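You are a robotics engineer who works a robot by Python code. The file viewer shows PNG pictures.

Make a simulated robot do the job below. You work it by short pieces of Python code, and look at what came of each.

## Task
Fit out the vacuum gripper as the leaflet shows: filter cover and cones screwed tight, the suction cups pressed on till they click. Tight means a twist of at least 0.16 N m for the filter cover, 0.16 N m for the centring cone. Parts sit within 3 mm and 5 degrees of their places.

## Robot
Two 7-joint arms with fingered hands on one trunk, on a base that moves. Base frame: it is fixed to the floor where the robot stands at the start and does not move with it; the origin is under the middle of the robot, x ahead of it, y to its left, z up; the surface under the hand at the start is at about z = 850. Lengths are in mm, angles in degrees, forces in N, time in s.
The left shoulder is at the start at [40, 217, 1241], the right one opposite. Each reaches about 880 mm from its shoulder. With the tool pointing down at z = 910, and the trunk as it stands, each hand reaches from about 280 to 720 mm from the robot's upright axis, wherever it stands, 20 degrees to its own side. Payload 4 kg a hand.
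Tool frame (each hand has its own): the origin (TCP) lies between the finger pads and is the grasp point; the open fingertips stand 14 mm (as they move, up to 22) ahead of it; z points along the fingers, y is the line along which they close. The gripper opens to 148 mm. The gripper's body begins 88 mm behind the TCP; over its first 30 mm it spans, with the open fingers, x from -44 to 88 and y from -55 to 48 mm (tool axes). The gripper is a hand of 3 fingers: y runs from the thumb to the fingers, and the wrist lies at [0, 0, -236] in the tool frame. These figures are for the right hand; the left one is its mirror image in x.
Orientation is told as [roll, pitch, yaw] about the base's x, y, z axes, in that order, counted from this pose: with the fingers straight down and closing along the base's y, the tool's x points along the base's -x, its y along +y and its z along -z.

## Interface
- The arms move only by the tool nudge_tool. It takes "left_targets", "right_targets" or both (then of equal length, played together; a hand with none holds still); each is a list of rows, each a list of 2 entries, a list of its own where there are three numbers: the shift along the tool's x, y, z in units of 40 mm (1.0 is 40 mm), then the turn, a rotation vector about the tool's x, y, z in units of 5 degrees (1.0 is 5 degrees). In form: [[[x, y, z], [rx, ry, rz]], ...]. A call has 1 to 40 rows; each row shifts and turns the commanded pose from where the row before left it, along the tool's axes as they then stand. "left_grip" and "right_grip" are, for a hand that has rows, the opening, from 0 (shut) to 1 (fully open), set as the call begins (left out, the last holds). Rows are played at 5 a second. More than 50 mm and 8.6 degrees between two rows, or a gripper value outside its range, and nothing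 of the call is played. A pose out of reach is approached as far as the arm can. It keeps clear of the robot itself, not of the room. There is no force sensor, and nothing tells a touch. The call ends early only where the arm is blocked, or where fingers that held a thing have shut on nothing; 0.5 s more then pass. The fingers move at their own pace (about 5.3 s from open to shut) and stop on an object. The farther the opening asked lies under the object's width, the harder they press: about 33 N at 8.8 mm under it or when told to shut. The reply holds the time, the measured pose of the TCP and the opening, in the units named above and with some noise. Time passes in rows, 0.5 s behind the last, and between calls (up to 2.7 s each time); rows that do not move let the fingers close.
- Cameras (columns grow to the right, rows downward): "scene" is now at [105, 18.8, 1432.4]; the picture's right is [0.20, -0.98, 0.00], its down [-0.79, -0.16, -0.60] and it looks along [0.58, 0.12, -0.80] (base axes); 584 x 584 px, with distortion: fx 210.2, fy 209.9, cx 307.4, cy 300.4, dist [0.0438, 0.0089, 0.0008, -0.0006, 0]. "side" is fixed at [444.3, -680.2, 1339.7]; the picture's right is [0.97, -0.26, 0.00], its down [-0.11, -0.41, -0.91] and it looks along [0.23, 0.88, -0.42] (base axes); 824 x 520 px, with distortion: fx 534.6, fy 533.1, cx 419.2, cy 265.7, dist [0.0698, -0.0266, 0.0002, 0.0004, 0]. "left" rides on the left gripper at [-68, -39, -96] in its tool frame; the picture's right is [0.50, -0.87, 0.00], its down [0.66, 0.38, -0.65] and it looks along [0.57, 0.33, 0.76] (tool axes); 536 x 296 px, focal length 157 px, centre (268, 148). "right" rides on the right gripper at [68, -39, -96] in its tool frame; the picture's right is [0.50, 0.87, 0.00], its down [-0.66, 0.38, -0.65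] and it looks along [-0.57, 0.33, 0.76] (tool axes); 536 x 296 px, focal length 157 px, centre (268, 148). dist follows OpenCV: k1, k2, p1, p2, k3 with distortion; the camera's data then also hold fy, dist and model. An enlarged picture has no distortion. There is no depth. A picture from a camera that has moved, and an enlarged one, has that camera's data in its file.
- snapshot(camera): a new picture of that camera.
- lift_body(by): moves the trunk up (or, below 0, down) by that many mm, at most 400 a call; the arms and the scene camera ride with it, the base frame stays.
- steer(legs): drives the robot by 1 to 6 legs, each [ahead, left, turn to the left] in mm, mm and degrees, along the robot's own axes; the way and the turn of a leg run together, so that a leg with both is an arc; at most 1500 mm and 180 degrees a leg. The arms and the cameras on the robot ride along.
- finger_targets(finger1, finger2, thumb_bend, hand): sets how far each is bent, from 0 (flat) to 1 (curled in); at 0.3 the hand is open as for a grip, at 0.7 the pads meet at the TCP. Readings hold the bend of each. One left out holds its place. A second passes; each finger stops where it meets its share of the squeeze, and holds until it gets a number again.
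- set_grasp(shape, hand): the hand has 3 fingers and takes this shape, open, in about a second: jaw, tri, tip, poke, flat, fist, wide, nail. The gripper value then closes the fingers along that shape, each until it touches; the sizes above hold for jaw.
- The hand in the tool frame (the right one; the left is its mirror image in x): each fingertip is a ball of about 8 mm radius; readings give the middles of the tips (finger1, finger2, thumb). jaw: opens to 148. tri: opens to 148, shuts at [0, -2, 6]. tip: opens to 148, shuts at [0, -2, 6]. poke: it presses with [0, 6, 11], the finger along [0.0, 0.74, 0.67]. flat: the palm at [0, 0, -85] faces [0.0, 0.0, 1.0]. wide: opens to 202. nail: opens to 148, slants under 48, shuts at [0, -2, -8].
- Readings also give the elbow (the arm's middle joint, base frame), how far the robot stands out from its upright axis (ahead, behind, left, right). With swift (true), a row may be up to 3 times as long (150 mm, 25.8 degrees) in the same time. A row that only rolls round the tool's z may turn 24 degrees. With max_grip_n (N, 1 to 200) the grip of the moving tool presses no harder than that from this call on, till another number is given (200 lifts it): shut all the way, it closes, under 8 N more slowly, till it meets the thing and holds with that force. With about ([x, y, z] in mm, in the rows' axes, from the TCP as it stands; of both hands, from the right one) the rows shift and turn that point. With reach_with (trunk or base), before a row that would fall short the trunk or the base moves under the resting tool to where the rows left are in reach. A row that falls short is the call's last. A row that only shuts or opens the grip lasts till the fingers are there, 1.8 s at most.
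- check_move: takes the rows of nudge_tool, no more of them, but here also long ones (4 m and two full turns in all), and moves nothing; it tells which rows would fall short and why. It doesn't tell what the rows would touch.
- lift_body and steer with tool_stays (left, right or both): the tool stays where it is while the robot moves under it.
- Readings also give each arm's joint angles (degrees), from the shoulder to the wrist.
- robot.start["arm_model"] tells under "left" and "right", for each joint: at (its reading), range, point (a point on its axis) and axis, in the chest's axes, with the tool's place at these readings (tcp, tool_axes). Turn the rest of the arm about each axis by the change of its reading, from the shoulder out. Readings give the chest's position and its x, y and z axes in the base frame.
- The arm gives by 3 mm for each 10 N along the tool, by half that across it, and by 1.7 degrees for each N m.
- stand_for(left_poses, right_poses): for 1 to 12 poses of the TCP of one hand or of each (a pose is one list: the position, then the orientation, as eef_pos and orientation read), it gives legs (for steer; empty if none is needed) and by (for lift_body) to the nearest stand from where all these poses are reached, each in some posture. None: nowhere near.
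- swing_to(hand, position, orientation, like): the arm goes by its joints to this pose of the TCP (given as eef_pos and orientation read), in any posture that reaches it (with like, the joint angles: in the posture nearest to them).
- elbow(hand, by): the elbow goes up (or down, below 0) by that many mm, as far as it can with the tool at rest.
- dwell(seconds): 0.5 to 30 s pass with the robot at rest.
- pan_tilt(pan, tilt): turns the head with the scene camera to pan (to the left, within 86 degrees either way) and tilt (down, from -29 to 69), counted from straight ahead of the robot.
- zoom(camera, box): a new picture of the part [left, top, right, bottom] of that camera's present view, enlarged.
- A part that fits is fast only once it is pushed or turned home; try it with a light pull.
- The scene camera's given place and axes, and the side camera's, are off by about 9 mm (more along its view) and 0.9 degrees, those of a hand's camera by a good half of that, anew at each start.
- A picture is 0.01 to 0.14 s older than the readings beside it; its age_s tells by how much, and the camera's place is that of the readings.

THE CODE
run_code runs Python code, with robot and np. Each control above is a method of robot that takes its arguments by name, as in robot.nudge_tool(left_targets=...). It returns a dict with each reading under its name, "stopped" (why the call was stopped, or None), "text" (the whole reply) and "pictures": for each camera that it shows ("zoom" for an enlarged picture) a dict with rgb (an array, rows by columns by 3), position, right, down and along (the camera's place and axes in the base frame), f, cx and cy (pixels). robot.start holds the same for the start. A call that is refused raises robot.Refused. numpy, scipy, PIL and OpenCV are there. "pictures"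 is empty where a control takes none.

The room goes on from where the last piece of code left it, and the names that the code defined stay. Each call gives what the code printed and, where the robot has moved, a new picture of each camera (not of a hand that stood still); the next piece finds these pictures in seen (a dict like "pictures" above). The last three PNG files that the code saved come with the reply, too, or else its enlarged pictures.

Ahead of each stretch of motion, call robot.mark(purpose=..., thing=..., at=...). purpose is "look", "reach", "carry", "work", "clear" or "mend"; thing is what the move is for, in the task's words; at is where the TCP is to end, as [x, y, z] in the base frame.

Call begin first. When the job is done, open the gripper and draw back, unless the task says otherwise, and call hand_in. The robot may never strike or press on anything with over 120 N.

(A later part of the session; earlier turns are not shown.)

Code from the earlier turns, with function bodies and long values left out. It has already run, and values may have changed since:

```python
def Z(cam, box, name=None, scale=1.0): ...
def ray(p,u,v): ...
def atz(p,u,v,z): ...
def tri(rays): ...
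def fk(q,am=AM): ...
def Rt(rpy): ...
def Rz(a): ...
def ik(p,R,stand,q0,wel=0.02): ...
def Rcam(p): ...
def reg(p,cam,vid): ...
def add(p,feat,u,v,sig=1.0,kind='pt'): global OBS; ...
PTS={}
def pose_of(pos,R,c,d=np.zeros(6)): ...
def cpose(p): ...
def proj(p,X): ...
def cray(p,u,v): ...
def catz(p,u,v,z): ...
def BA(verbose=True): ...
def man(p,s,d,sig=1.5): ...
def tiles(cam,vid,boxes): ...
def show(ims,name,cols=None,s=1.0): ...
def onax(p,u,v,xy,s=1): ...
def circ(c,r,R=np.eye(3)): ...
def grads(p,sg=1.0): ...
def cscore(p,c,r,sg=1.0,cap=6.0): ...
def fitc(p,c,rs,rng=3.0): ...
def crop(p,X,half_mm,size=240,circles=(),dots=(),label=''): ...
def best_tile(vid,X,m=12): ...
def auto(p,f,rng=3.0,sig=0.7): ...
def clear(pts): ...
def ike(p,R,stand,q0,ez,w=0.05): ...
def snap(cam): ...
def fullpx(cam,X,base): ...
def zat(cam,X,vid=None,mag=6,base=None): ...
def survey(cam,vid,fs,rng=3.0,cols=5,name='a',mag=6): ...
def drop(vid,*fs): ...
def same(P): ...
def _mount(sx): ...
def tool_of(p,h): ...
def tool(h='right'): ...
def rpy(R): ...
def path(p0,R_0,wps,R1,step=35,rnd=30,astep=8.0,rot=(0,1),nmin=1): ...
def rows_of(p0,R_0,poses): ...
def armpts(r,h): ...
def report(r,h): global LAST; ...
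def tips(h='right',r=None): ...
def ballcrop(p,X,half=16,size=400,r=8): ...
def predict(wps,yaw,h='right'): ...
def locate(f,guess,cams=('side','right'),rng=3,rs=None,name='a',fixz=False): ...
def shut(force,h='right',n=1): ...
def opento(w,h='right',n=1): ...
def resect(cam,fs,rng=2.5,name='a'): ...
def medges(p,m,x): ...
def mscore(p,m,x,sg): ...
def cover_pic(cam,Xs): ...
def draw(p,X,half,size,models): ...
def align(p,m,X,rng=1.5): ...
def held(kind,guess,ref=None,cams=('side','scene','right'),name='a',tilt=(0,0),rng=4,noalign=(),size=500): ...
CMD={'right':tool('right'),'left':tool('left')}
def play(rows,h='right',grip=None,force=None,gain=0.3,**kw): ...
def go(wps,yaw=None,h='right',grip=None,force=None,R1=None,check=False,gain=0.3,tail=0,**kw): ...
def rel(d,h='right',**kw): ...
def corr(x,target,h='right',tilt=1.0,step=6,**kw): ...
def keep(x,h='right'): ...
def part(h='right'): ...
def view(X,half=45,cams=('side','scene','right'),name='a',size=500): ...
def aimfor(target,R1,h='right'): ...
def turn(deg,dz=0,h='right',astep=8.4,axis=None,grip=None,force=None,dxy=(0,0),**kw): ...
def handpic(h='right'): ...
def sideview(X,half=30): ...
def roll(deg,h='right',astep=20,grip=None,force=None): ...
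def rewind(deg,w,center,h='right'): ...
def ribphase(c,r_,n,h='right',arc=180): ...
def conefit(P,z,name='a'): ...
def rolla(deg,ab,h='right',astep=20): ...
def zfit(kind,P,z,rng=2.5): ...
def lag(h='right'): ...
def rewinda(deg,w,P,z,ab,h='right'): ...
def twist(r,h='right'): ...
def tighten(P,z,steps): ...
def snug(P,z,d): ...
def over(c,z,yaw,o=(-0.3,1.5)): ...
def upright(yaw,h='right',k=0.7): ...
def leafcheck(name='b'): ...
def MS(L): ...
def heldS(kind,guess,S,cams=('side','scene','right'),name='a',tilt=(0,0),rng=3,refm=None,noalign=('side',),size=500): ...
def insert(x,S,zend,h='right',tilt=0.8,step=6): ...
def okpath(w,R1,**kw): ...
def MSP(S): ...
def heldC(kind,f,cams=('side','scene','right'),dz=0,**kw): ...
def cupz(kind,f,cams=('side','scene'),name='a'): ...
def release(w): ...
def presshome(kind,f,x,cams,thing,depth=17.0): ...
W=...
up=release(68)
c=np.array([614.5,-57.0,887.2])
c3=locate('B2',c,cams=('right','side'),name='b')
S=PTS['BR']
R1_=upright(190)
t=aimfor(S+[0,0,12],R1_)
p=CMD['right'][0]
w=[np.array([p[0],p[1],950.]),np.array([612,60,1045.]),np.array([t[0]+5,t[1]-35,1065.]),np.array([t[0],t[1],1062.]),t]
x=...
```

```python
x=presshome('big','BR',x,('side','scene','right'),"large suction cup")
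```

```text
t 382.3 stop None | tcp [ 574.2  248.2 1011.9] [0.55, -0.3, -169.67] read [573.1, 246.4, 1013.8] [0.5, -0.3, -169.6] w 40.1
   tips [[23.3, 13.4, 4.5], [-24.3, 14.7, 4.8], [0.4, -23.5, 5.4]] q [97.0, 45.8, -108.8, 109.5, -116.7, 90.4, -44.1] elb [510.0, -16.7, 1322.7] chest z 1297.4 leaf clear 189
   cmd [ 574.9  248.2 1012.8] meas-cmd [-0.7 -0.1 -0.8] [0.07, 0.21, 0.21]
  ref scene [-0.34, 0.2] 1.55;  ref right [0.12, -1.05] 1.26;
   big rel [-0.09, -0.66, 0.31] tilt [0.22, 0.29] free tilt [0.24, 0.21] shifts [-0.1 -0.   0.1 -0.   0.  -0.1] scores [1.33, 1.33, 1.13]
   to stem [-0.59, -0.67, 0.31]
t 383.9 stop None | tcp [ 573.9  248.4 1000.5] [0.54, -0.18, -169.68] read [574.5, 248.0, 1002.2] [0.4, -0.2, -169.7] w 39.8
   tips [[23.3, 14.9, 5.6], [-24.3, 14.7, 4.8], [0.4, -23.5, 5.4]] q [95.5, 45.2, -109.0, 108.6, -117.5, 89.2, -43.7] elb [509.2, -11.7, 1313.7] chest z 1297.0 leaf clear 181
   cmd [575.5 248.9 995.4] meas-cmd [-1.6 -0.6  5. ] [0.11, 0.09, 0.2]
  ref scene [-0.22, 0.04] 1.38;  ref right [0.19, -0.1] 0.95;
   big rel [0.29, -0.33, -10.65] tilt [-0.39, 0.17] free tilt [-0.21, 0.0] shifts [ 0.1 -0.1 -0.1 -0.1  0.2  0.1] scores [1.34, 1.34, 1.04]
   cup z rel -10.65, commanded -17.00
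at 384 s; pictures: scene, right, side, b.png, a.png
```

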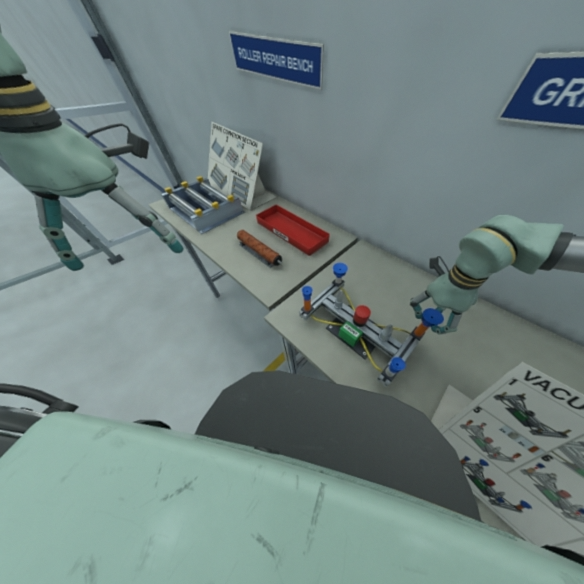

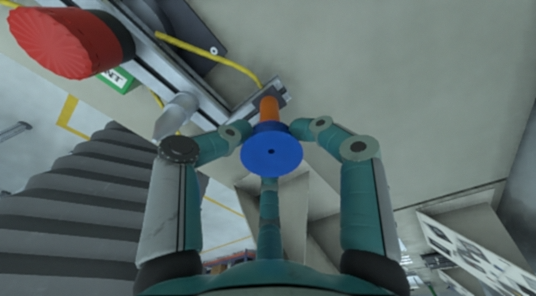

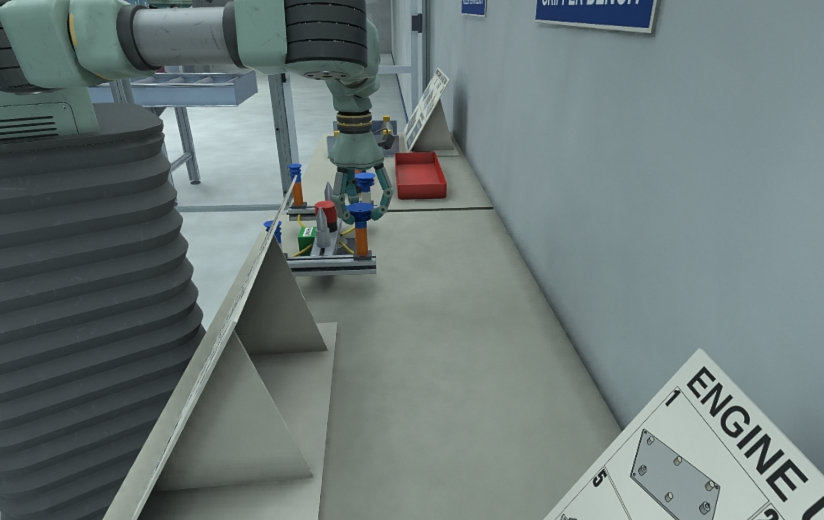

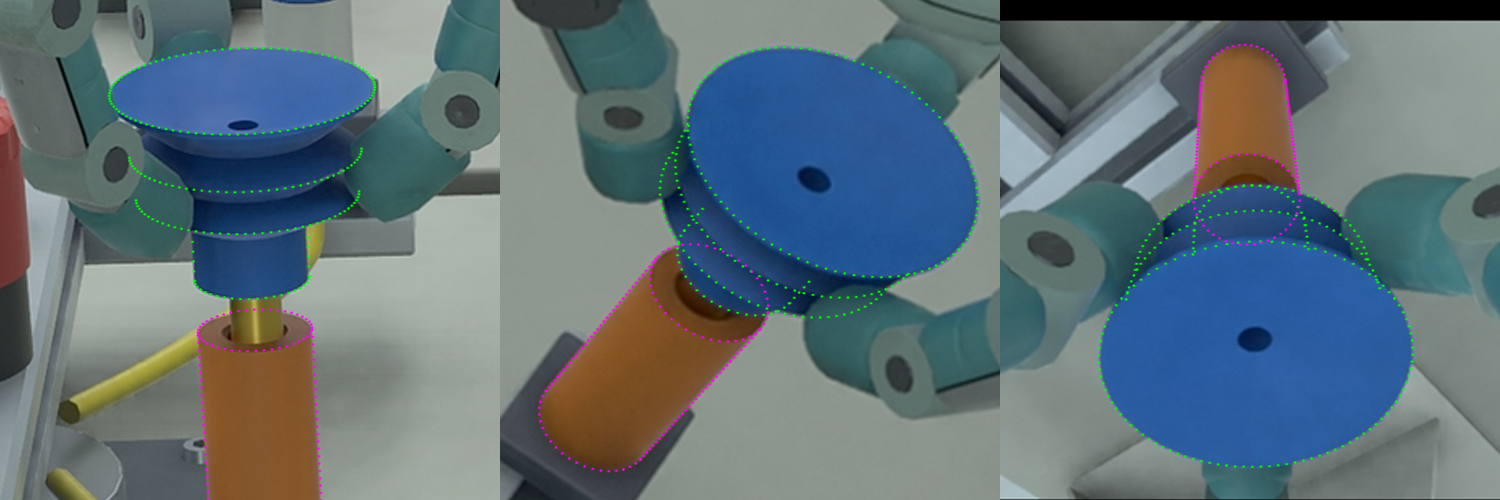

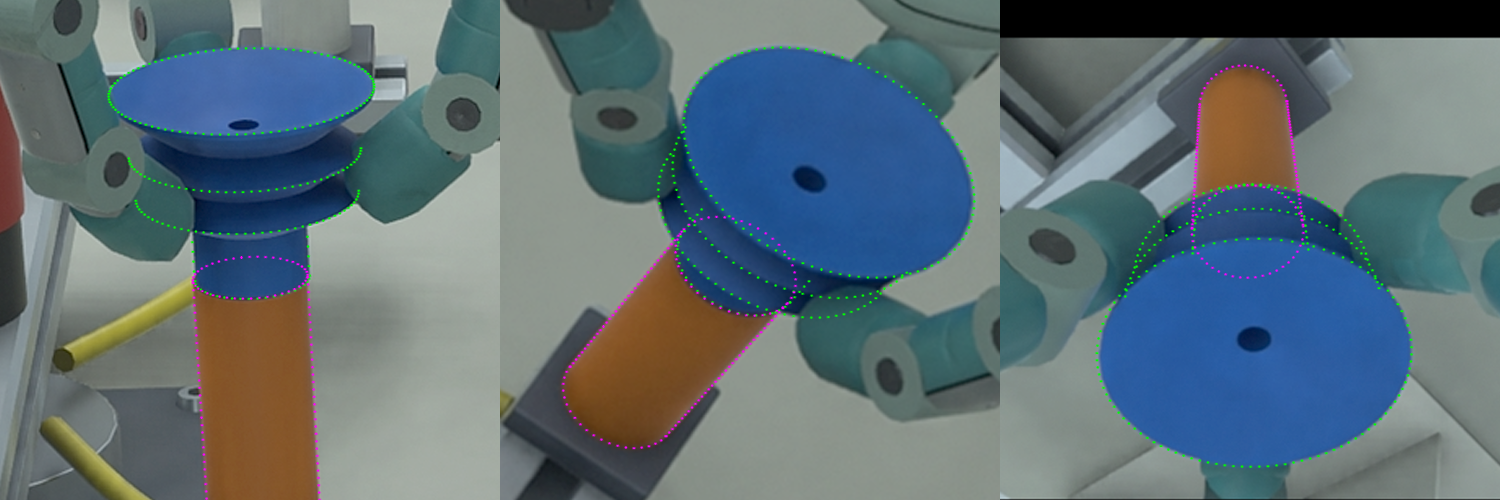

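```python
z0=x[2]; r=rel([0,0,8.8],step=3,gain=0); x=cupz('big','BR',cams=('side','scene','right')); print('rise',x[2]-z0)
if x[2]-z0<0.5:
    p=CMD['right'][0]
    robot.mark(purpose="clear",thing="large suction cup",at=[590.,200.,1150.])
    up=release(70)
    if up>=0.7:
        W=[np.array([p[0],p[1],1070.]),np.array([590,200,1150.])]
        predict(W,190)
        if okpath(W,Rt([0,0,190]),step=30,rnd=25):
            r=go(W,190,step=30,rnd=25)
```

```text
t 384.9 stop None | tcp [ 574.6  247.1 1000.8] [0.42, -0.36, -169.69] read [574.1, 247.1, 1002.1] [0.5, -0.3, -169.6] w 39.8
   tips [[23.0, 14.0, 4.1], [-24.3, 14.7, 4.8], [0.4, -23.5, 5.4]] q [95.7, 45.3, -109.0, 108.9, -117.4, 89.4, -43.7] elb [509.2, -11.5, 1314.9] chest z 1296.7 leaf clear 183
   cmd [ 575.5  248.9 1004.2] meas-cmd [-0.9 -1.8 -3.4] [0.19, 0.29, 0.19]
  ref scene [-0.21, 0.02] 1.36;  ref right [1.09, -0.12] 0.98;
   big rel [0.54, -0.21, -10.66] tilt [-0.19, 0.1] free tilt [0.12, 0.02] shifts [-0.1 -0.1 -0.2 -0.   0.6  0. ] scores [1.31, 1.31, 0.92]
   cup z rel -10.66, commanded -8.20
rise -0.0028468041405176336
t 386.1 stop None | tcp [ 574.7  248.3 1003.4] [0.42, -0.19, -169.7] read [575.8, 247.8, 1006.5] [0.4, -0.2, -169.7] w 70.1
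   tips [[36.8, 20.6, 5.9], [-38.0, 21.1, 6.0], [-0.6, -41.3, 5.6]] q [96.0, 45.5, -108.9, 109.0, -117.3, 89.6, -43.8] elb [507.1, -15.7, 1316.9] chest z 1296.9 leaf clear 185
   cmd [ 575.5  248.9 1004.2] meas-cmd [-0.8 -0.7 -0.8] [0.22, 0.12, 0.18]
   hand sprang up 2.7 mm (match 0.99)
q [ 114.6   51.5 -108.3  106.6 -108.6  105.4  -61.1] err 0.0 elbow [ 477.3  -55.5 1392.4] min clear 188 [294.5 294.4 294.3 294.3 295.5 300.1 307.9]
every row is in reach
right fingertips at the last pose, as now bent (base frame): [[629.0, 184.0, 1145.0], [556.0, 170.0, 1145.0], [582.0, 240.0, 1145.0]]
t 388.1 stop None | tcp [ 589.2  198.3 1148.5] [0.21, -0.16, -170.05] read [590.4, 197.7, 1150.2] [0.2, -0.1, -170.1] w 70.2
   tips [[36.4, 22.0, 6.5], [-37.3, 21.4, 6.2], [-0.6, -41.3, 5.6]] q [114.9, 52.2, -108.1, 107.3, -108.8, 106.0, -61.1] elb [475.2, -62.6, 1392.9] chest z 1296.9 leaf clear 258
   cmd [ 590.  200. 1150.] meas-cmd [-0.8 -1.7 -1.5] [-0.23, 0.12, -0.05]
at 388 s; pictures: scene, right, side, a.png
```

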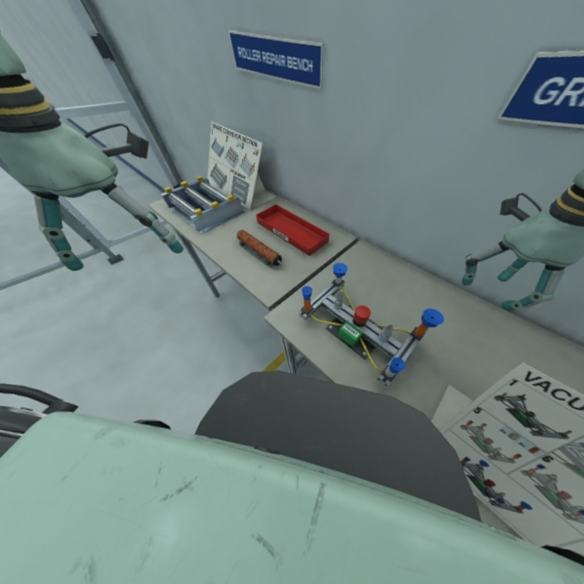

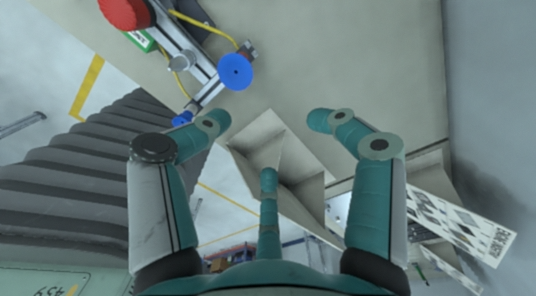

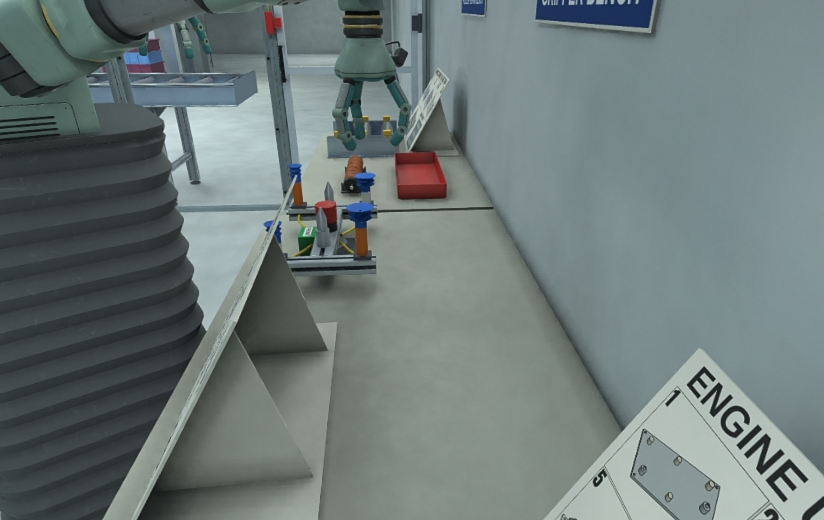

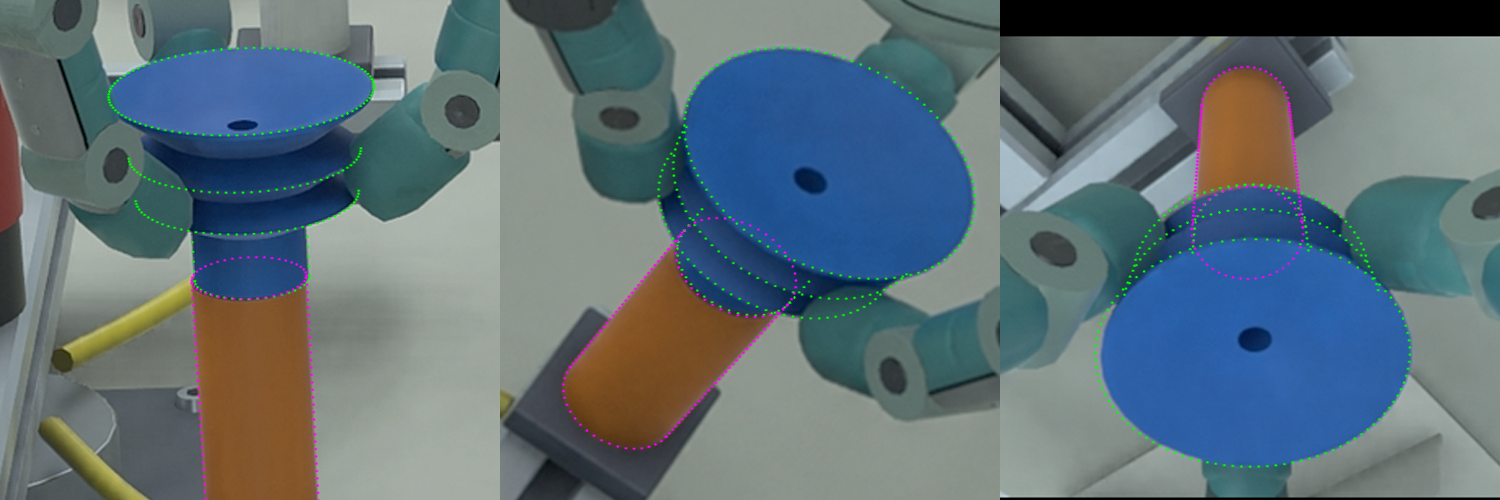

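```python
from PIL import Image
for k,f,cams in (('big','BL',('side','scene')),('big','BR',('side','scene'))):
    cupz(k,f,cams=cams,name='z')
for f,cams in (('FL',('side','scene')),('FR',('scene','right'))):
    try: cupz('small',f,cams=cams,name='z')
    except Exception as e: print(f,repr(e))
try: leafcheck()
except Exception as e: print(repr(e))
a=robot.zoom(camera='scene',box=[290,245,450,405])['pictures']['zoom']['rgb']
b=robot.zoom(camera='side',box=[235,150,415,290])['pictures']['zoom']['rgb']
d=robot.zoom(camera='scene',box=[424,380,584,540])['pictures']['zoom']['rgb']
for n,i in (('f1',a),('f2',b),('f3',d)):
    im=Image.fromarray(np.asarray(i).astype(np.uint8));im.resize((int(im.width*1.6),int(im.height*1.6)),Image.LANCZOS).save(n+'.png')
```

```text
ref scene [-0.12, 0.13] 1.37;
   big rel [-0.6, 0.22, -10.38] tilt [-0.04, -0.11] free tilt [-0.05, -0.11] shifts [-0.   0.   0.  -0.1] scores [1.84, 1.57]
   cup z rel -10.38, commanded 164.08
  ref scene [-0.31, 0.07] 1.34;
   big rel [0.43, -0.07, -10.58] tilt [-0.07, 0.08] free tilt [-0.05, 0.08] shifts [ 0. -0. -0.  0.] scores [1.65, 1.53]
   cup z rel -10.58, commanded 137.09
  ref scene [-0.31, -0.11] 1.56;
   small rel [0.12, -0.14, -10.44] tilt [-0.21, 0.05] free tilt [-0.21, 0.04] shifts [ 0.  -0.  -0.   0.1] scores [1.53, 1.57]
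   cup z rel -10.44, commanded 137.11
  ref scene [-0.01, 0.17] 1.42;  ref right [1.03, 0.13] 1.53;
   small rel [-0.05, -0.42, -10.69] tilt [0.16, 0.22] free tilt [0.14, 0.23] shifts [ 0.1  0.  -0.1 -0.1] scores [1.27, 1.12]
   cup z rel -10.69, commanded 164.09
at 388 s; pictures: f1.png, f2.png, f3.png
```

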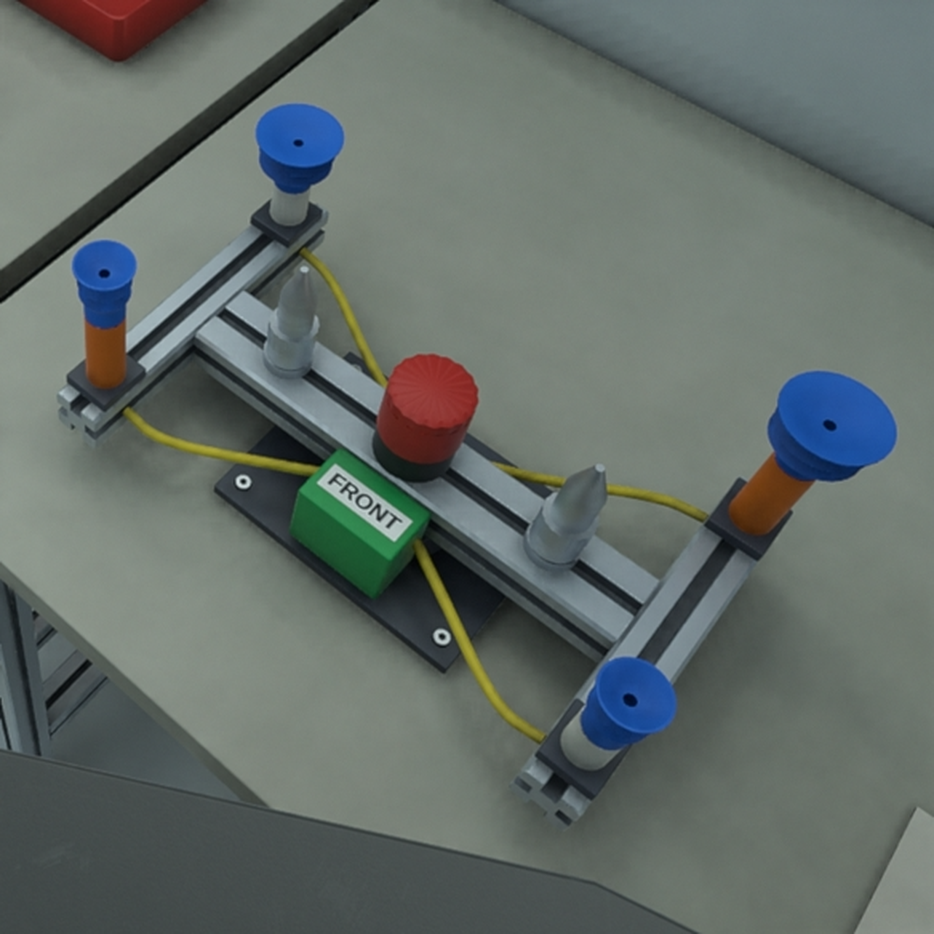

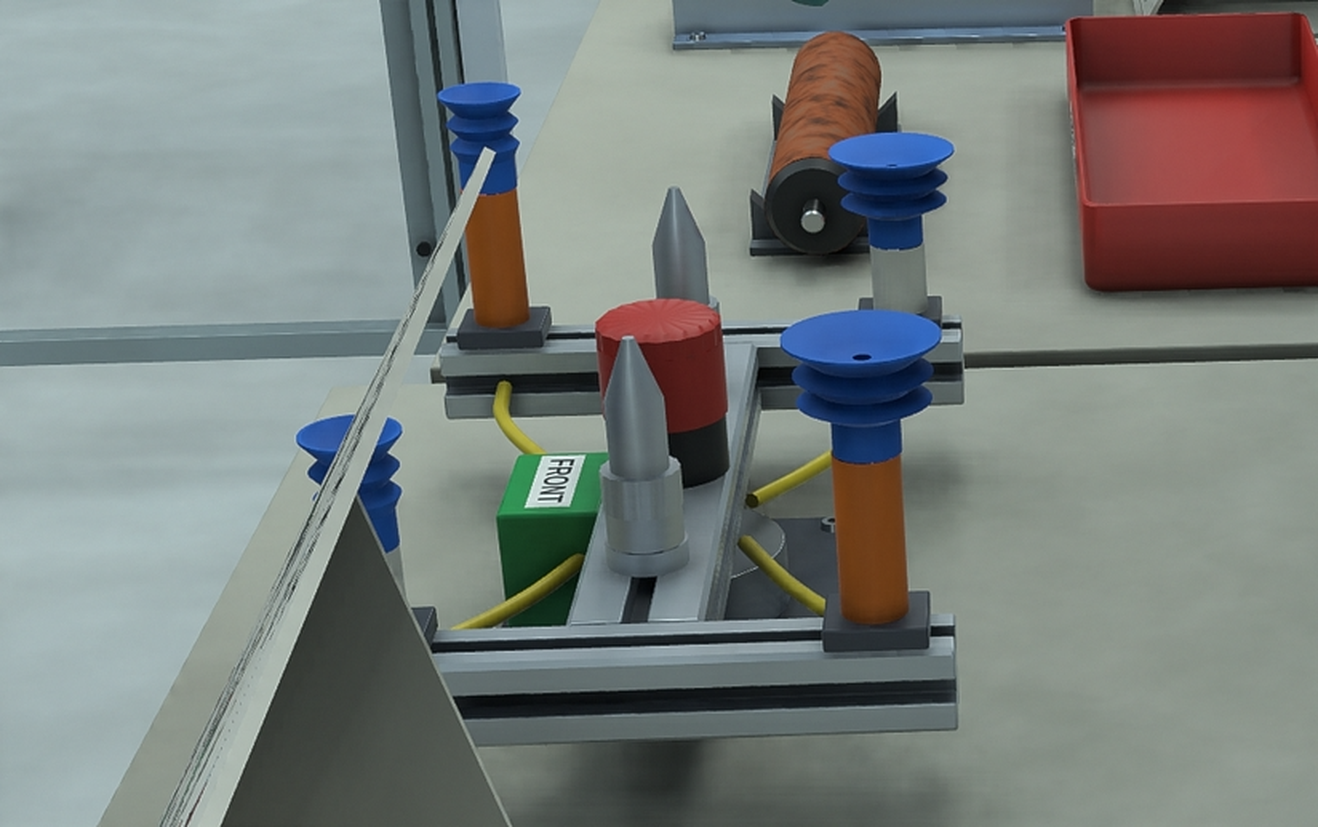

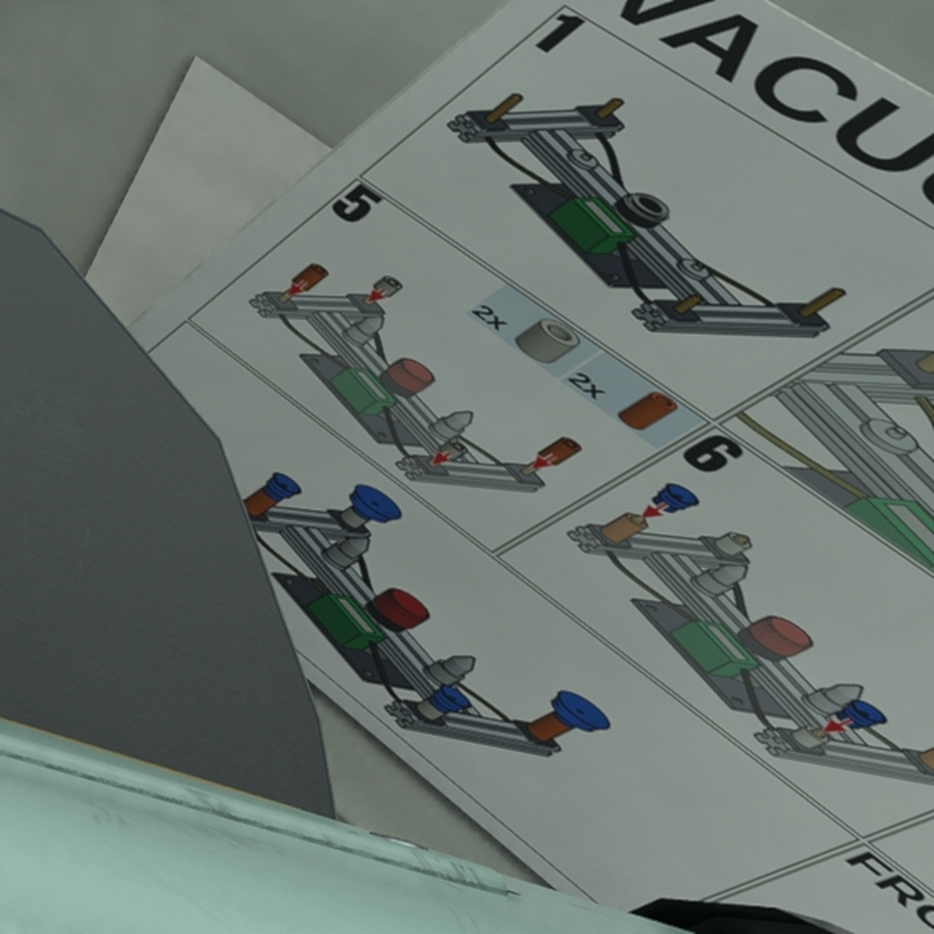

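```python
s0=np.asarray(robot.start['pictures']['side']['rgb']).astype(np.uint8);s1=np.asarray(robot.snapshot(camera='side')['pictures']['side']['rgb']).astype(np.uint8)
Image.fromarray(np.hstack([s0,s1])).save('cmp.png')
Image.fromarray((s0//2+s1//2)).resize((1648,1040)).save('blend.png')
```

```text
at 388 s; pictures: cmp.png, blend.png
```

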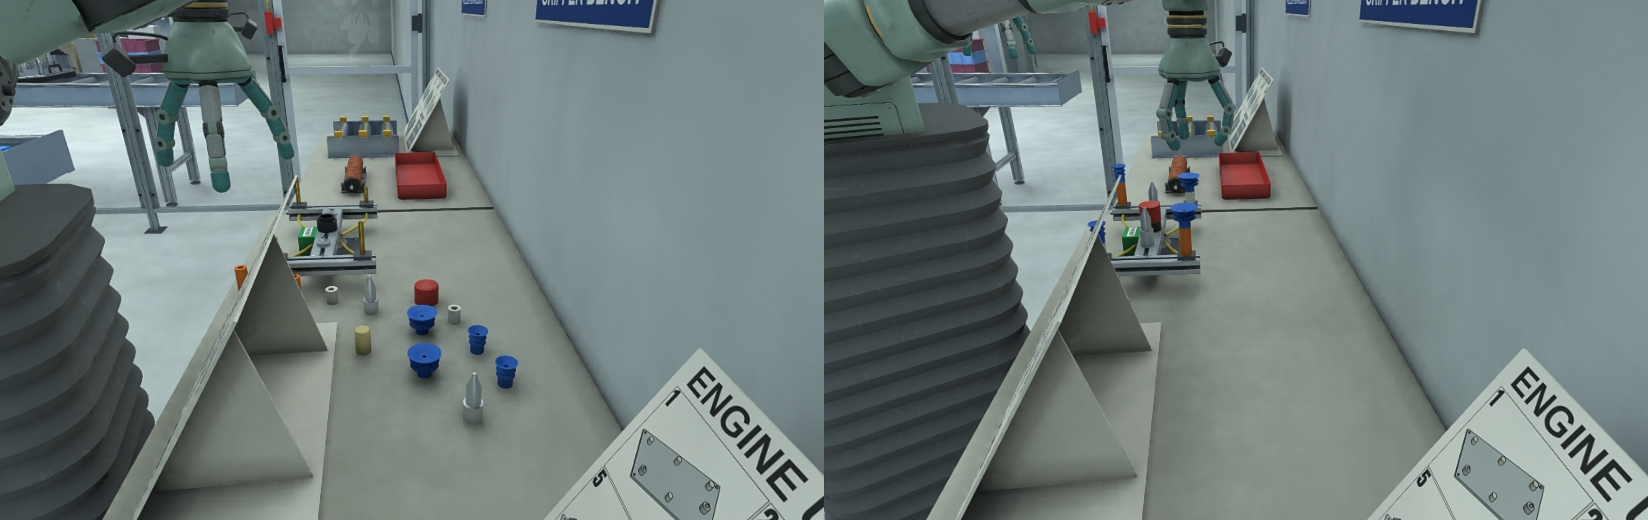

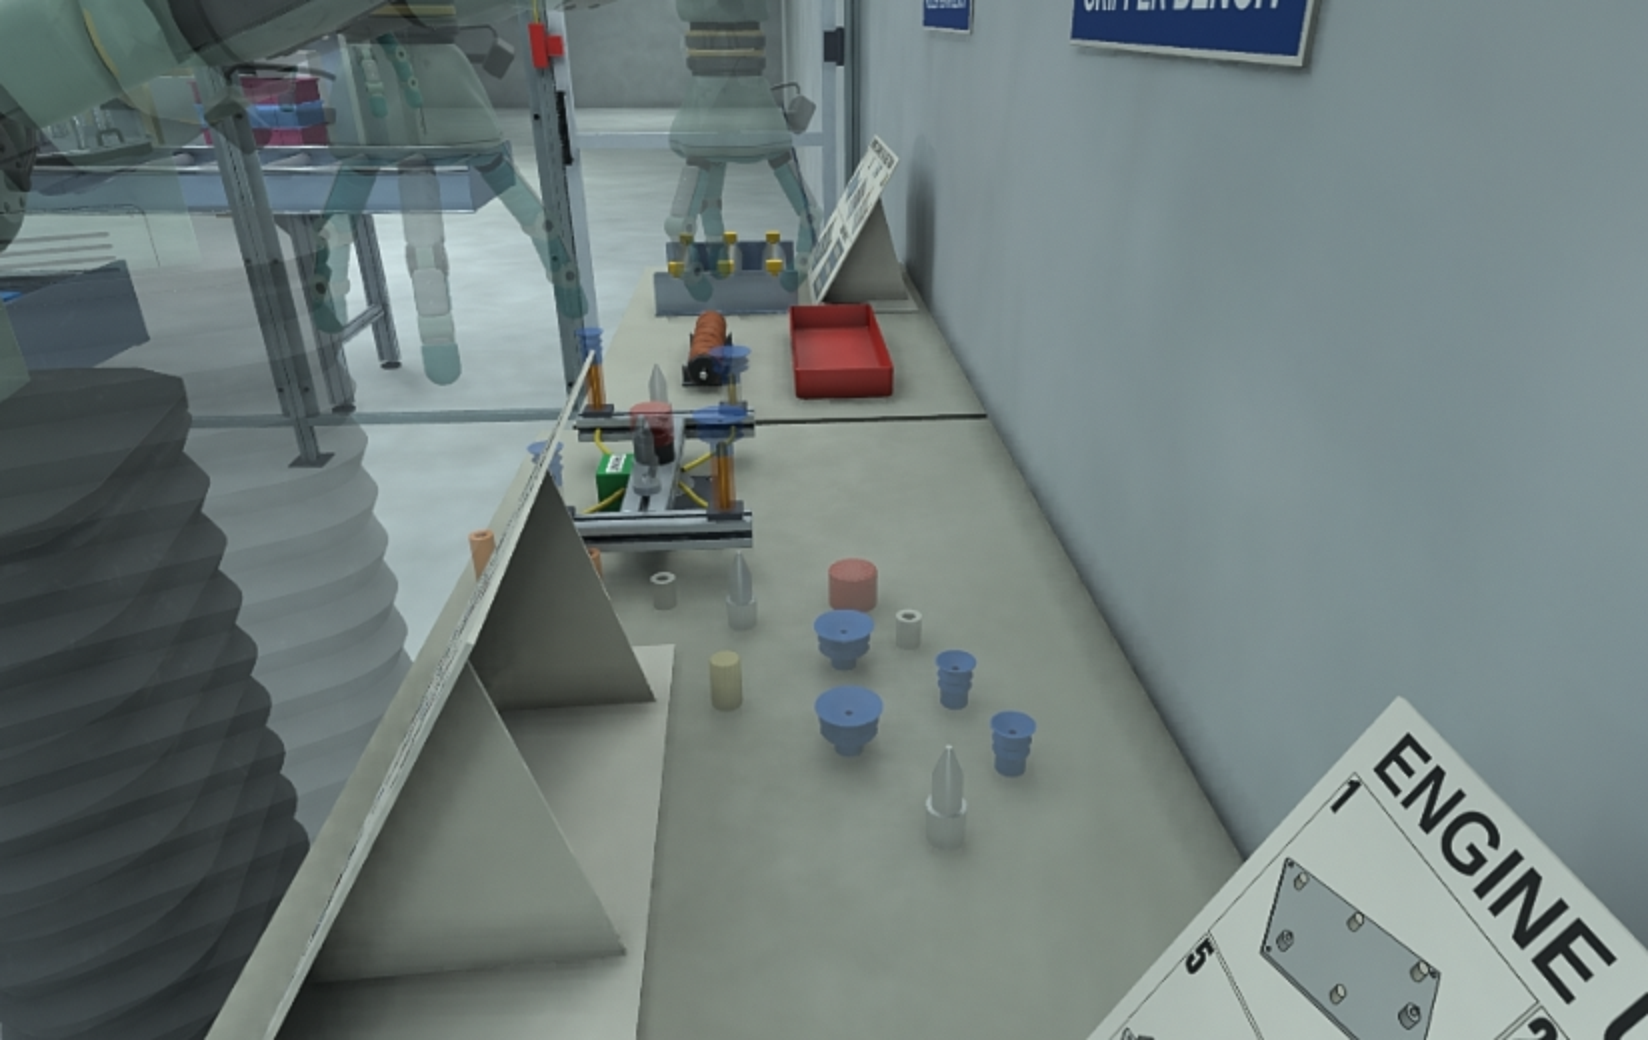

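Request:
hand_in()

```text
Handed in.
```

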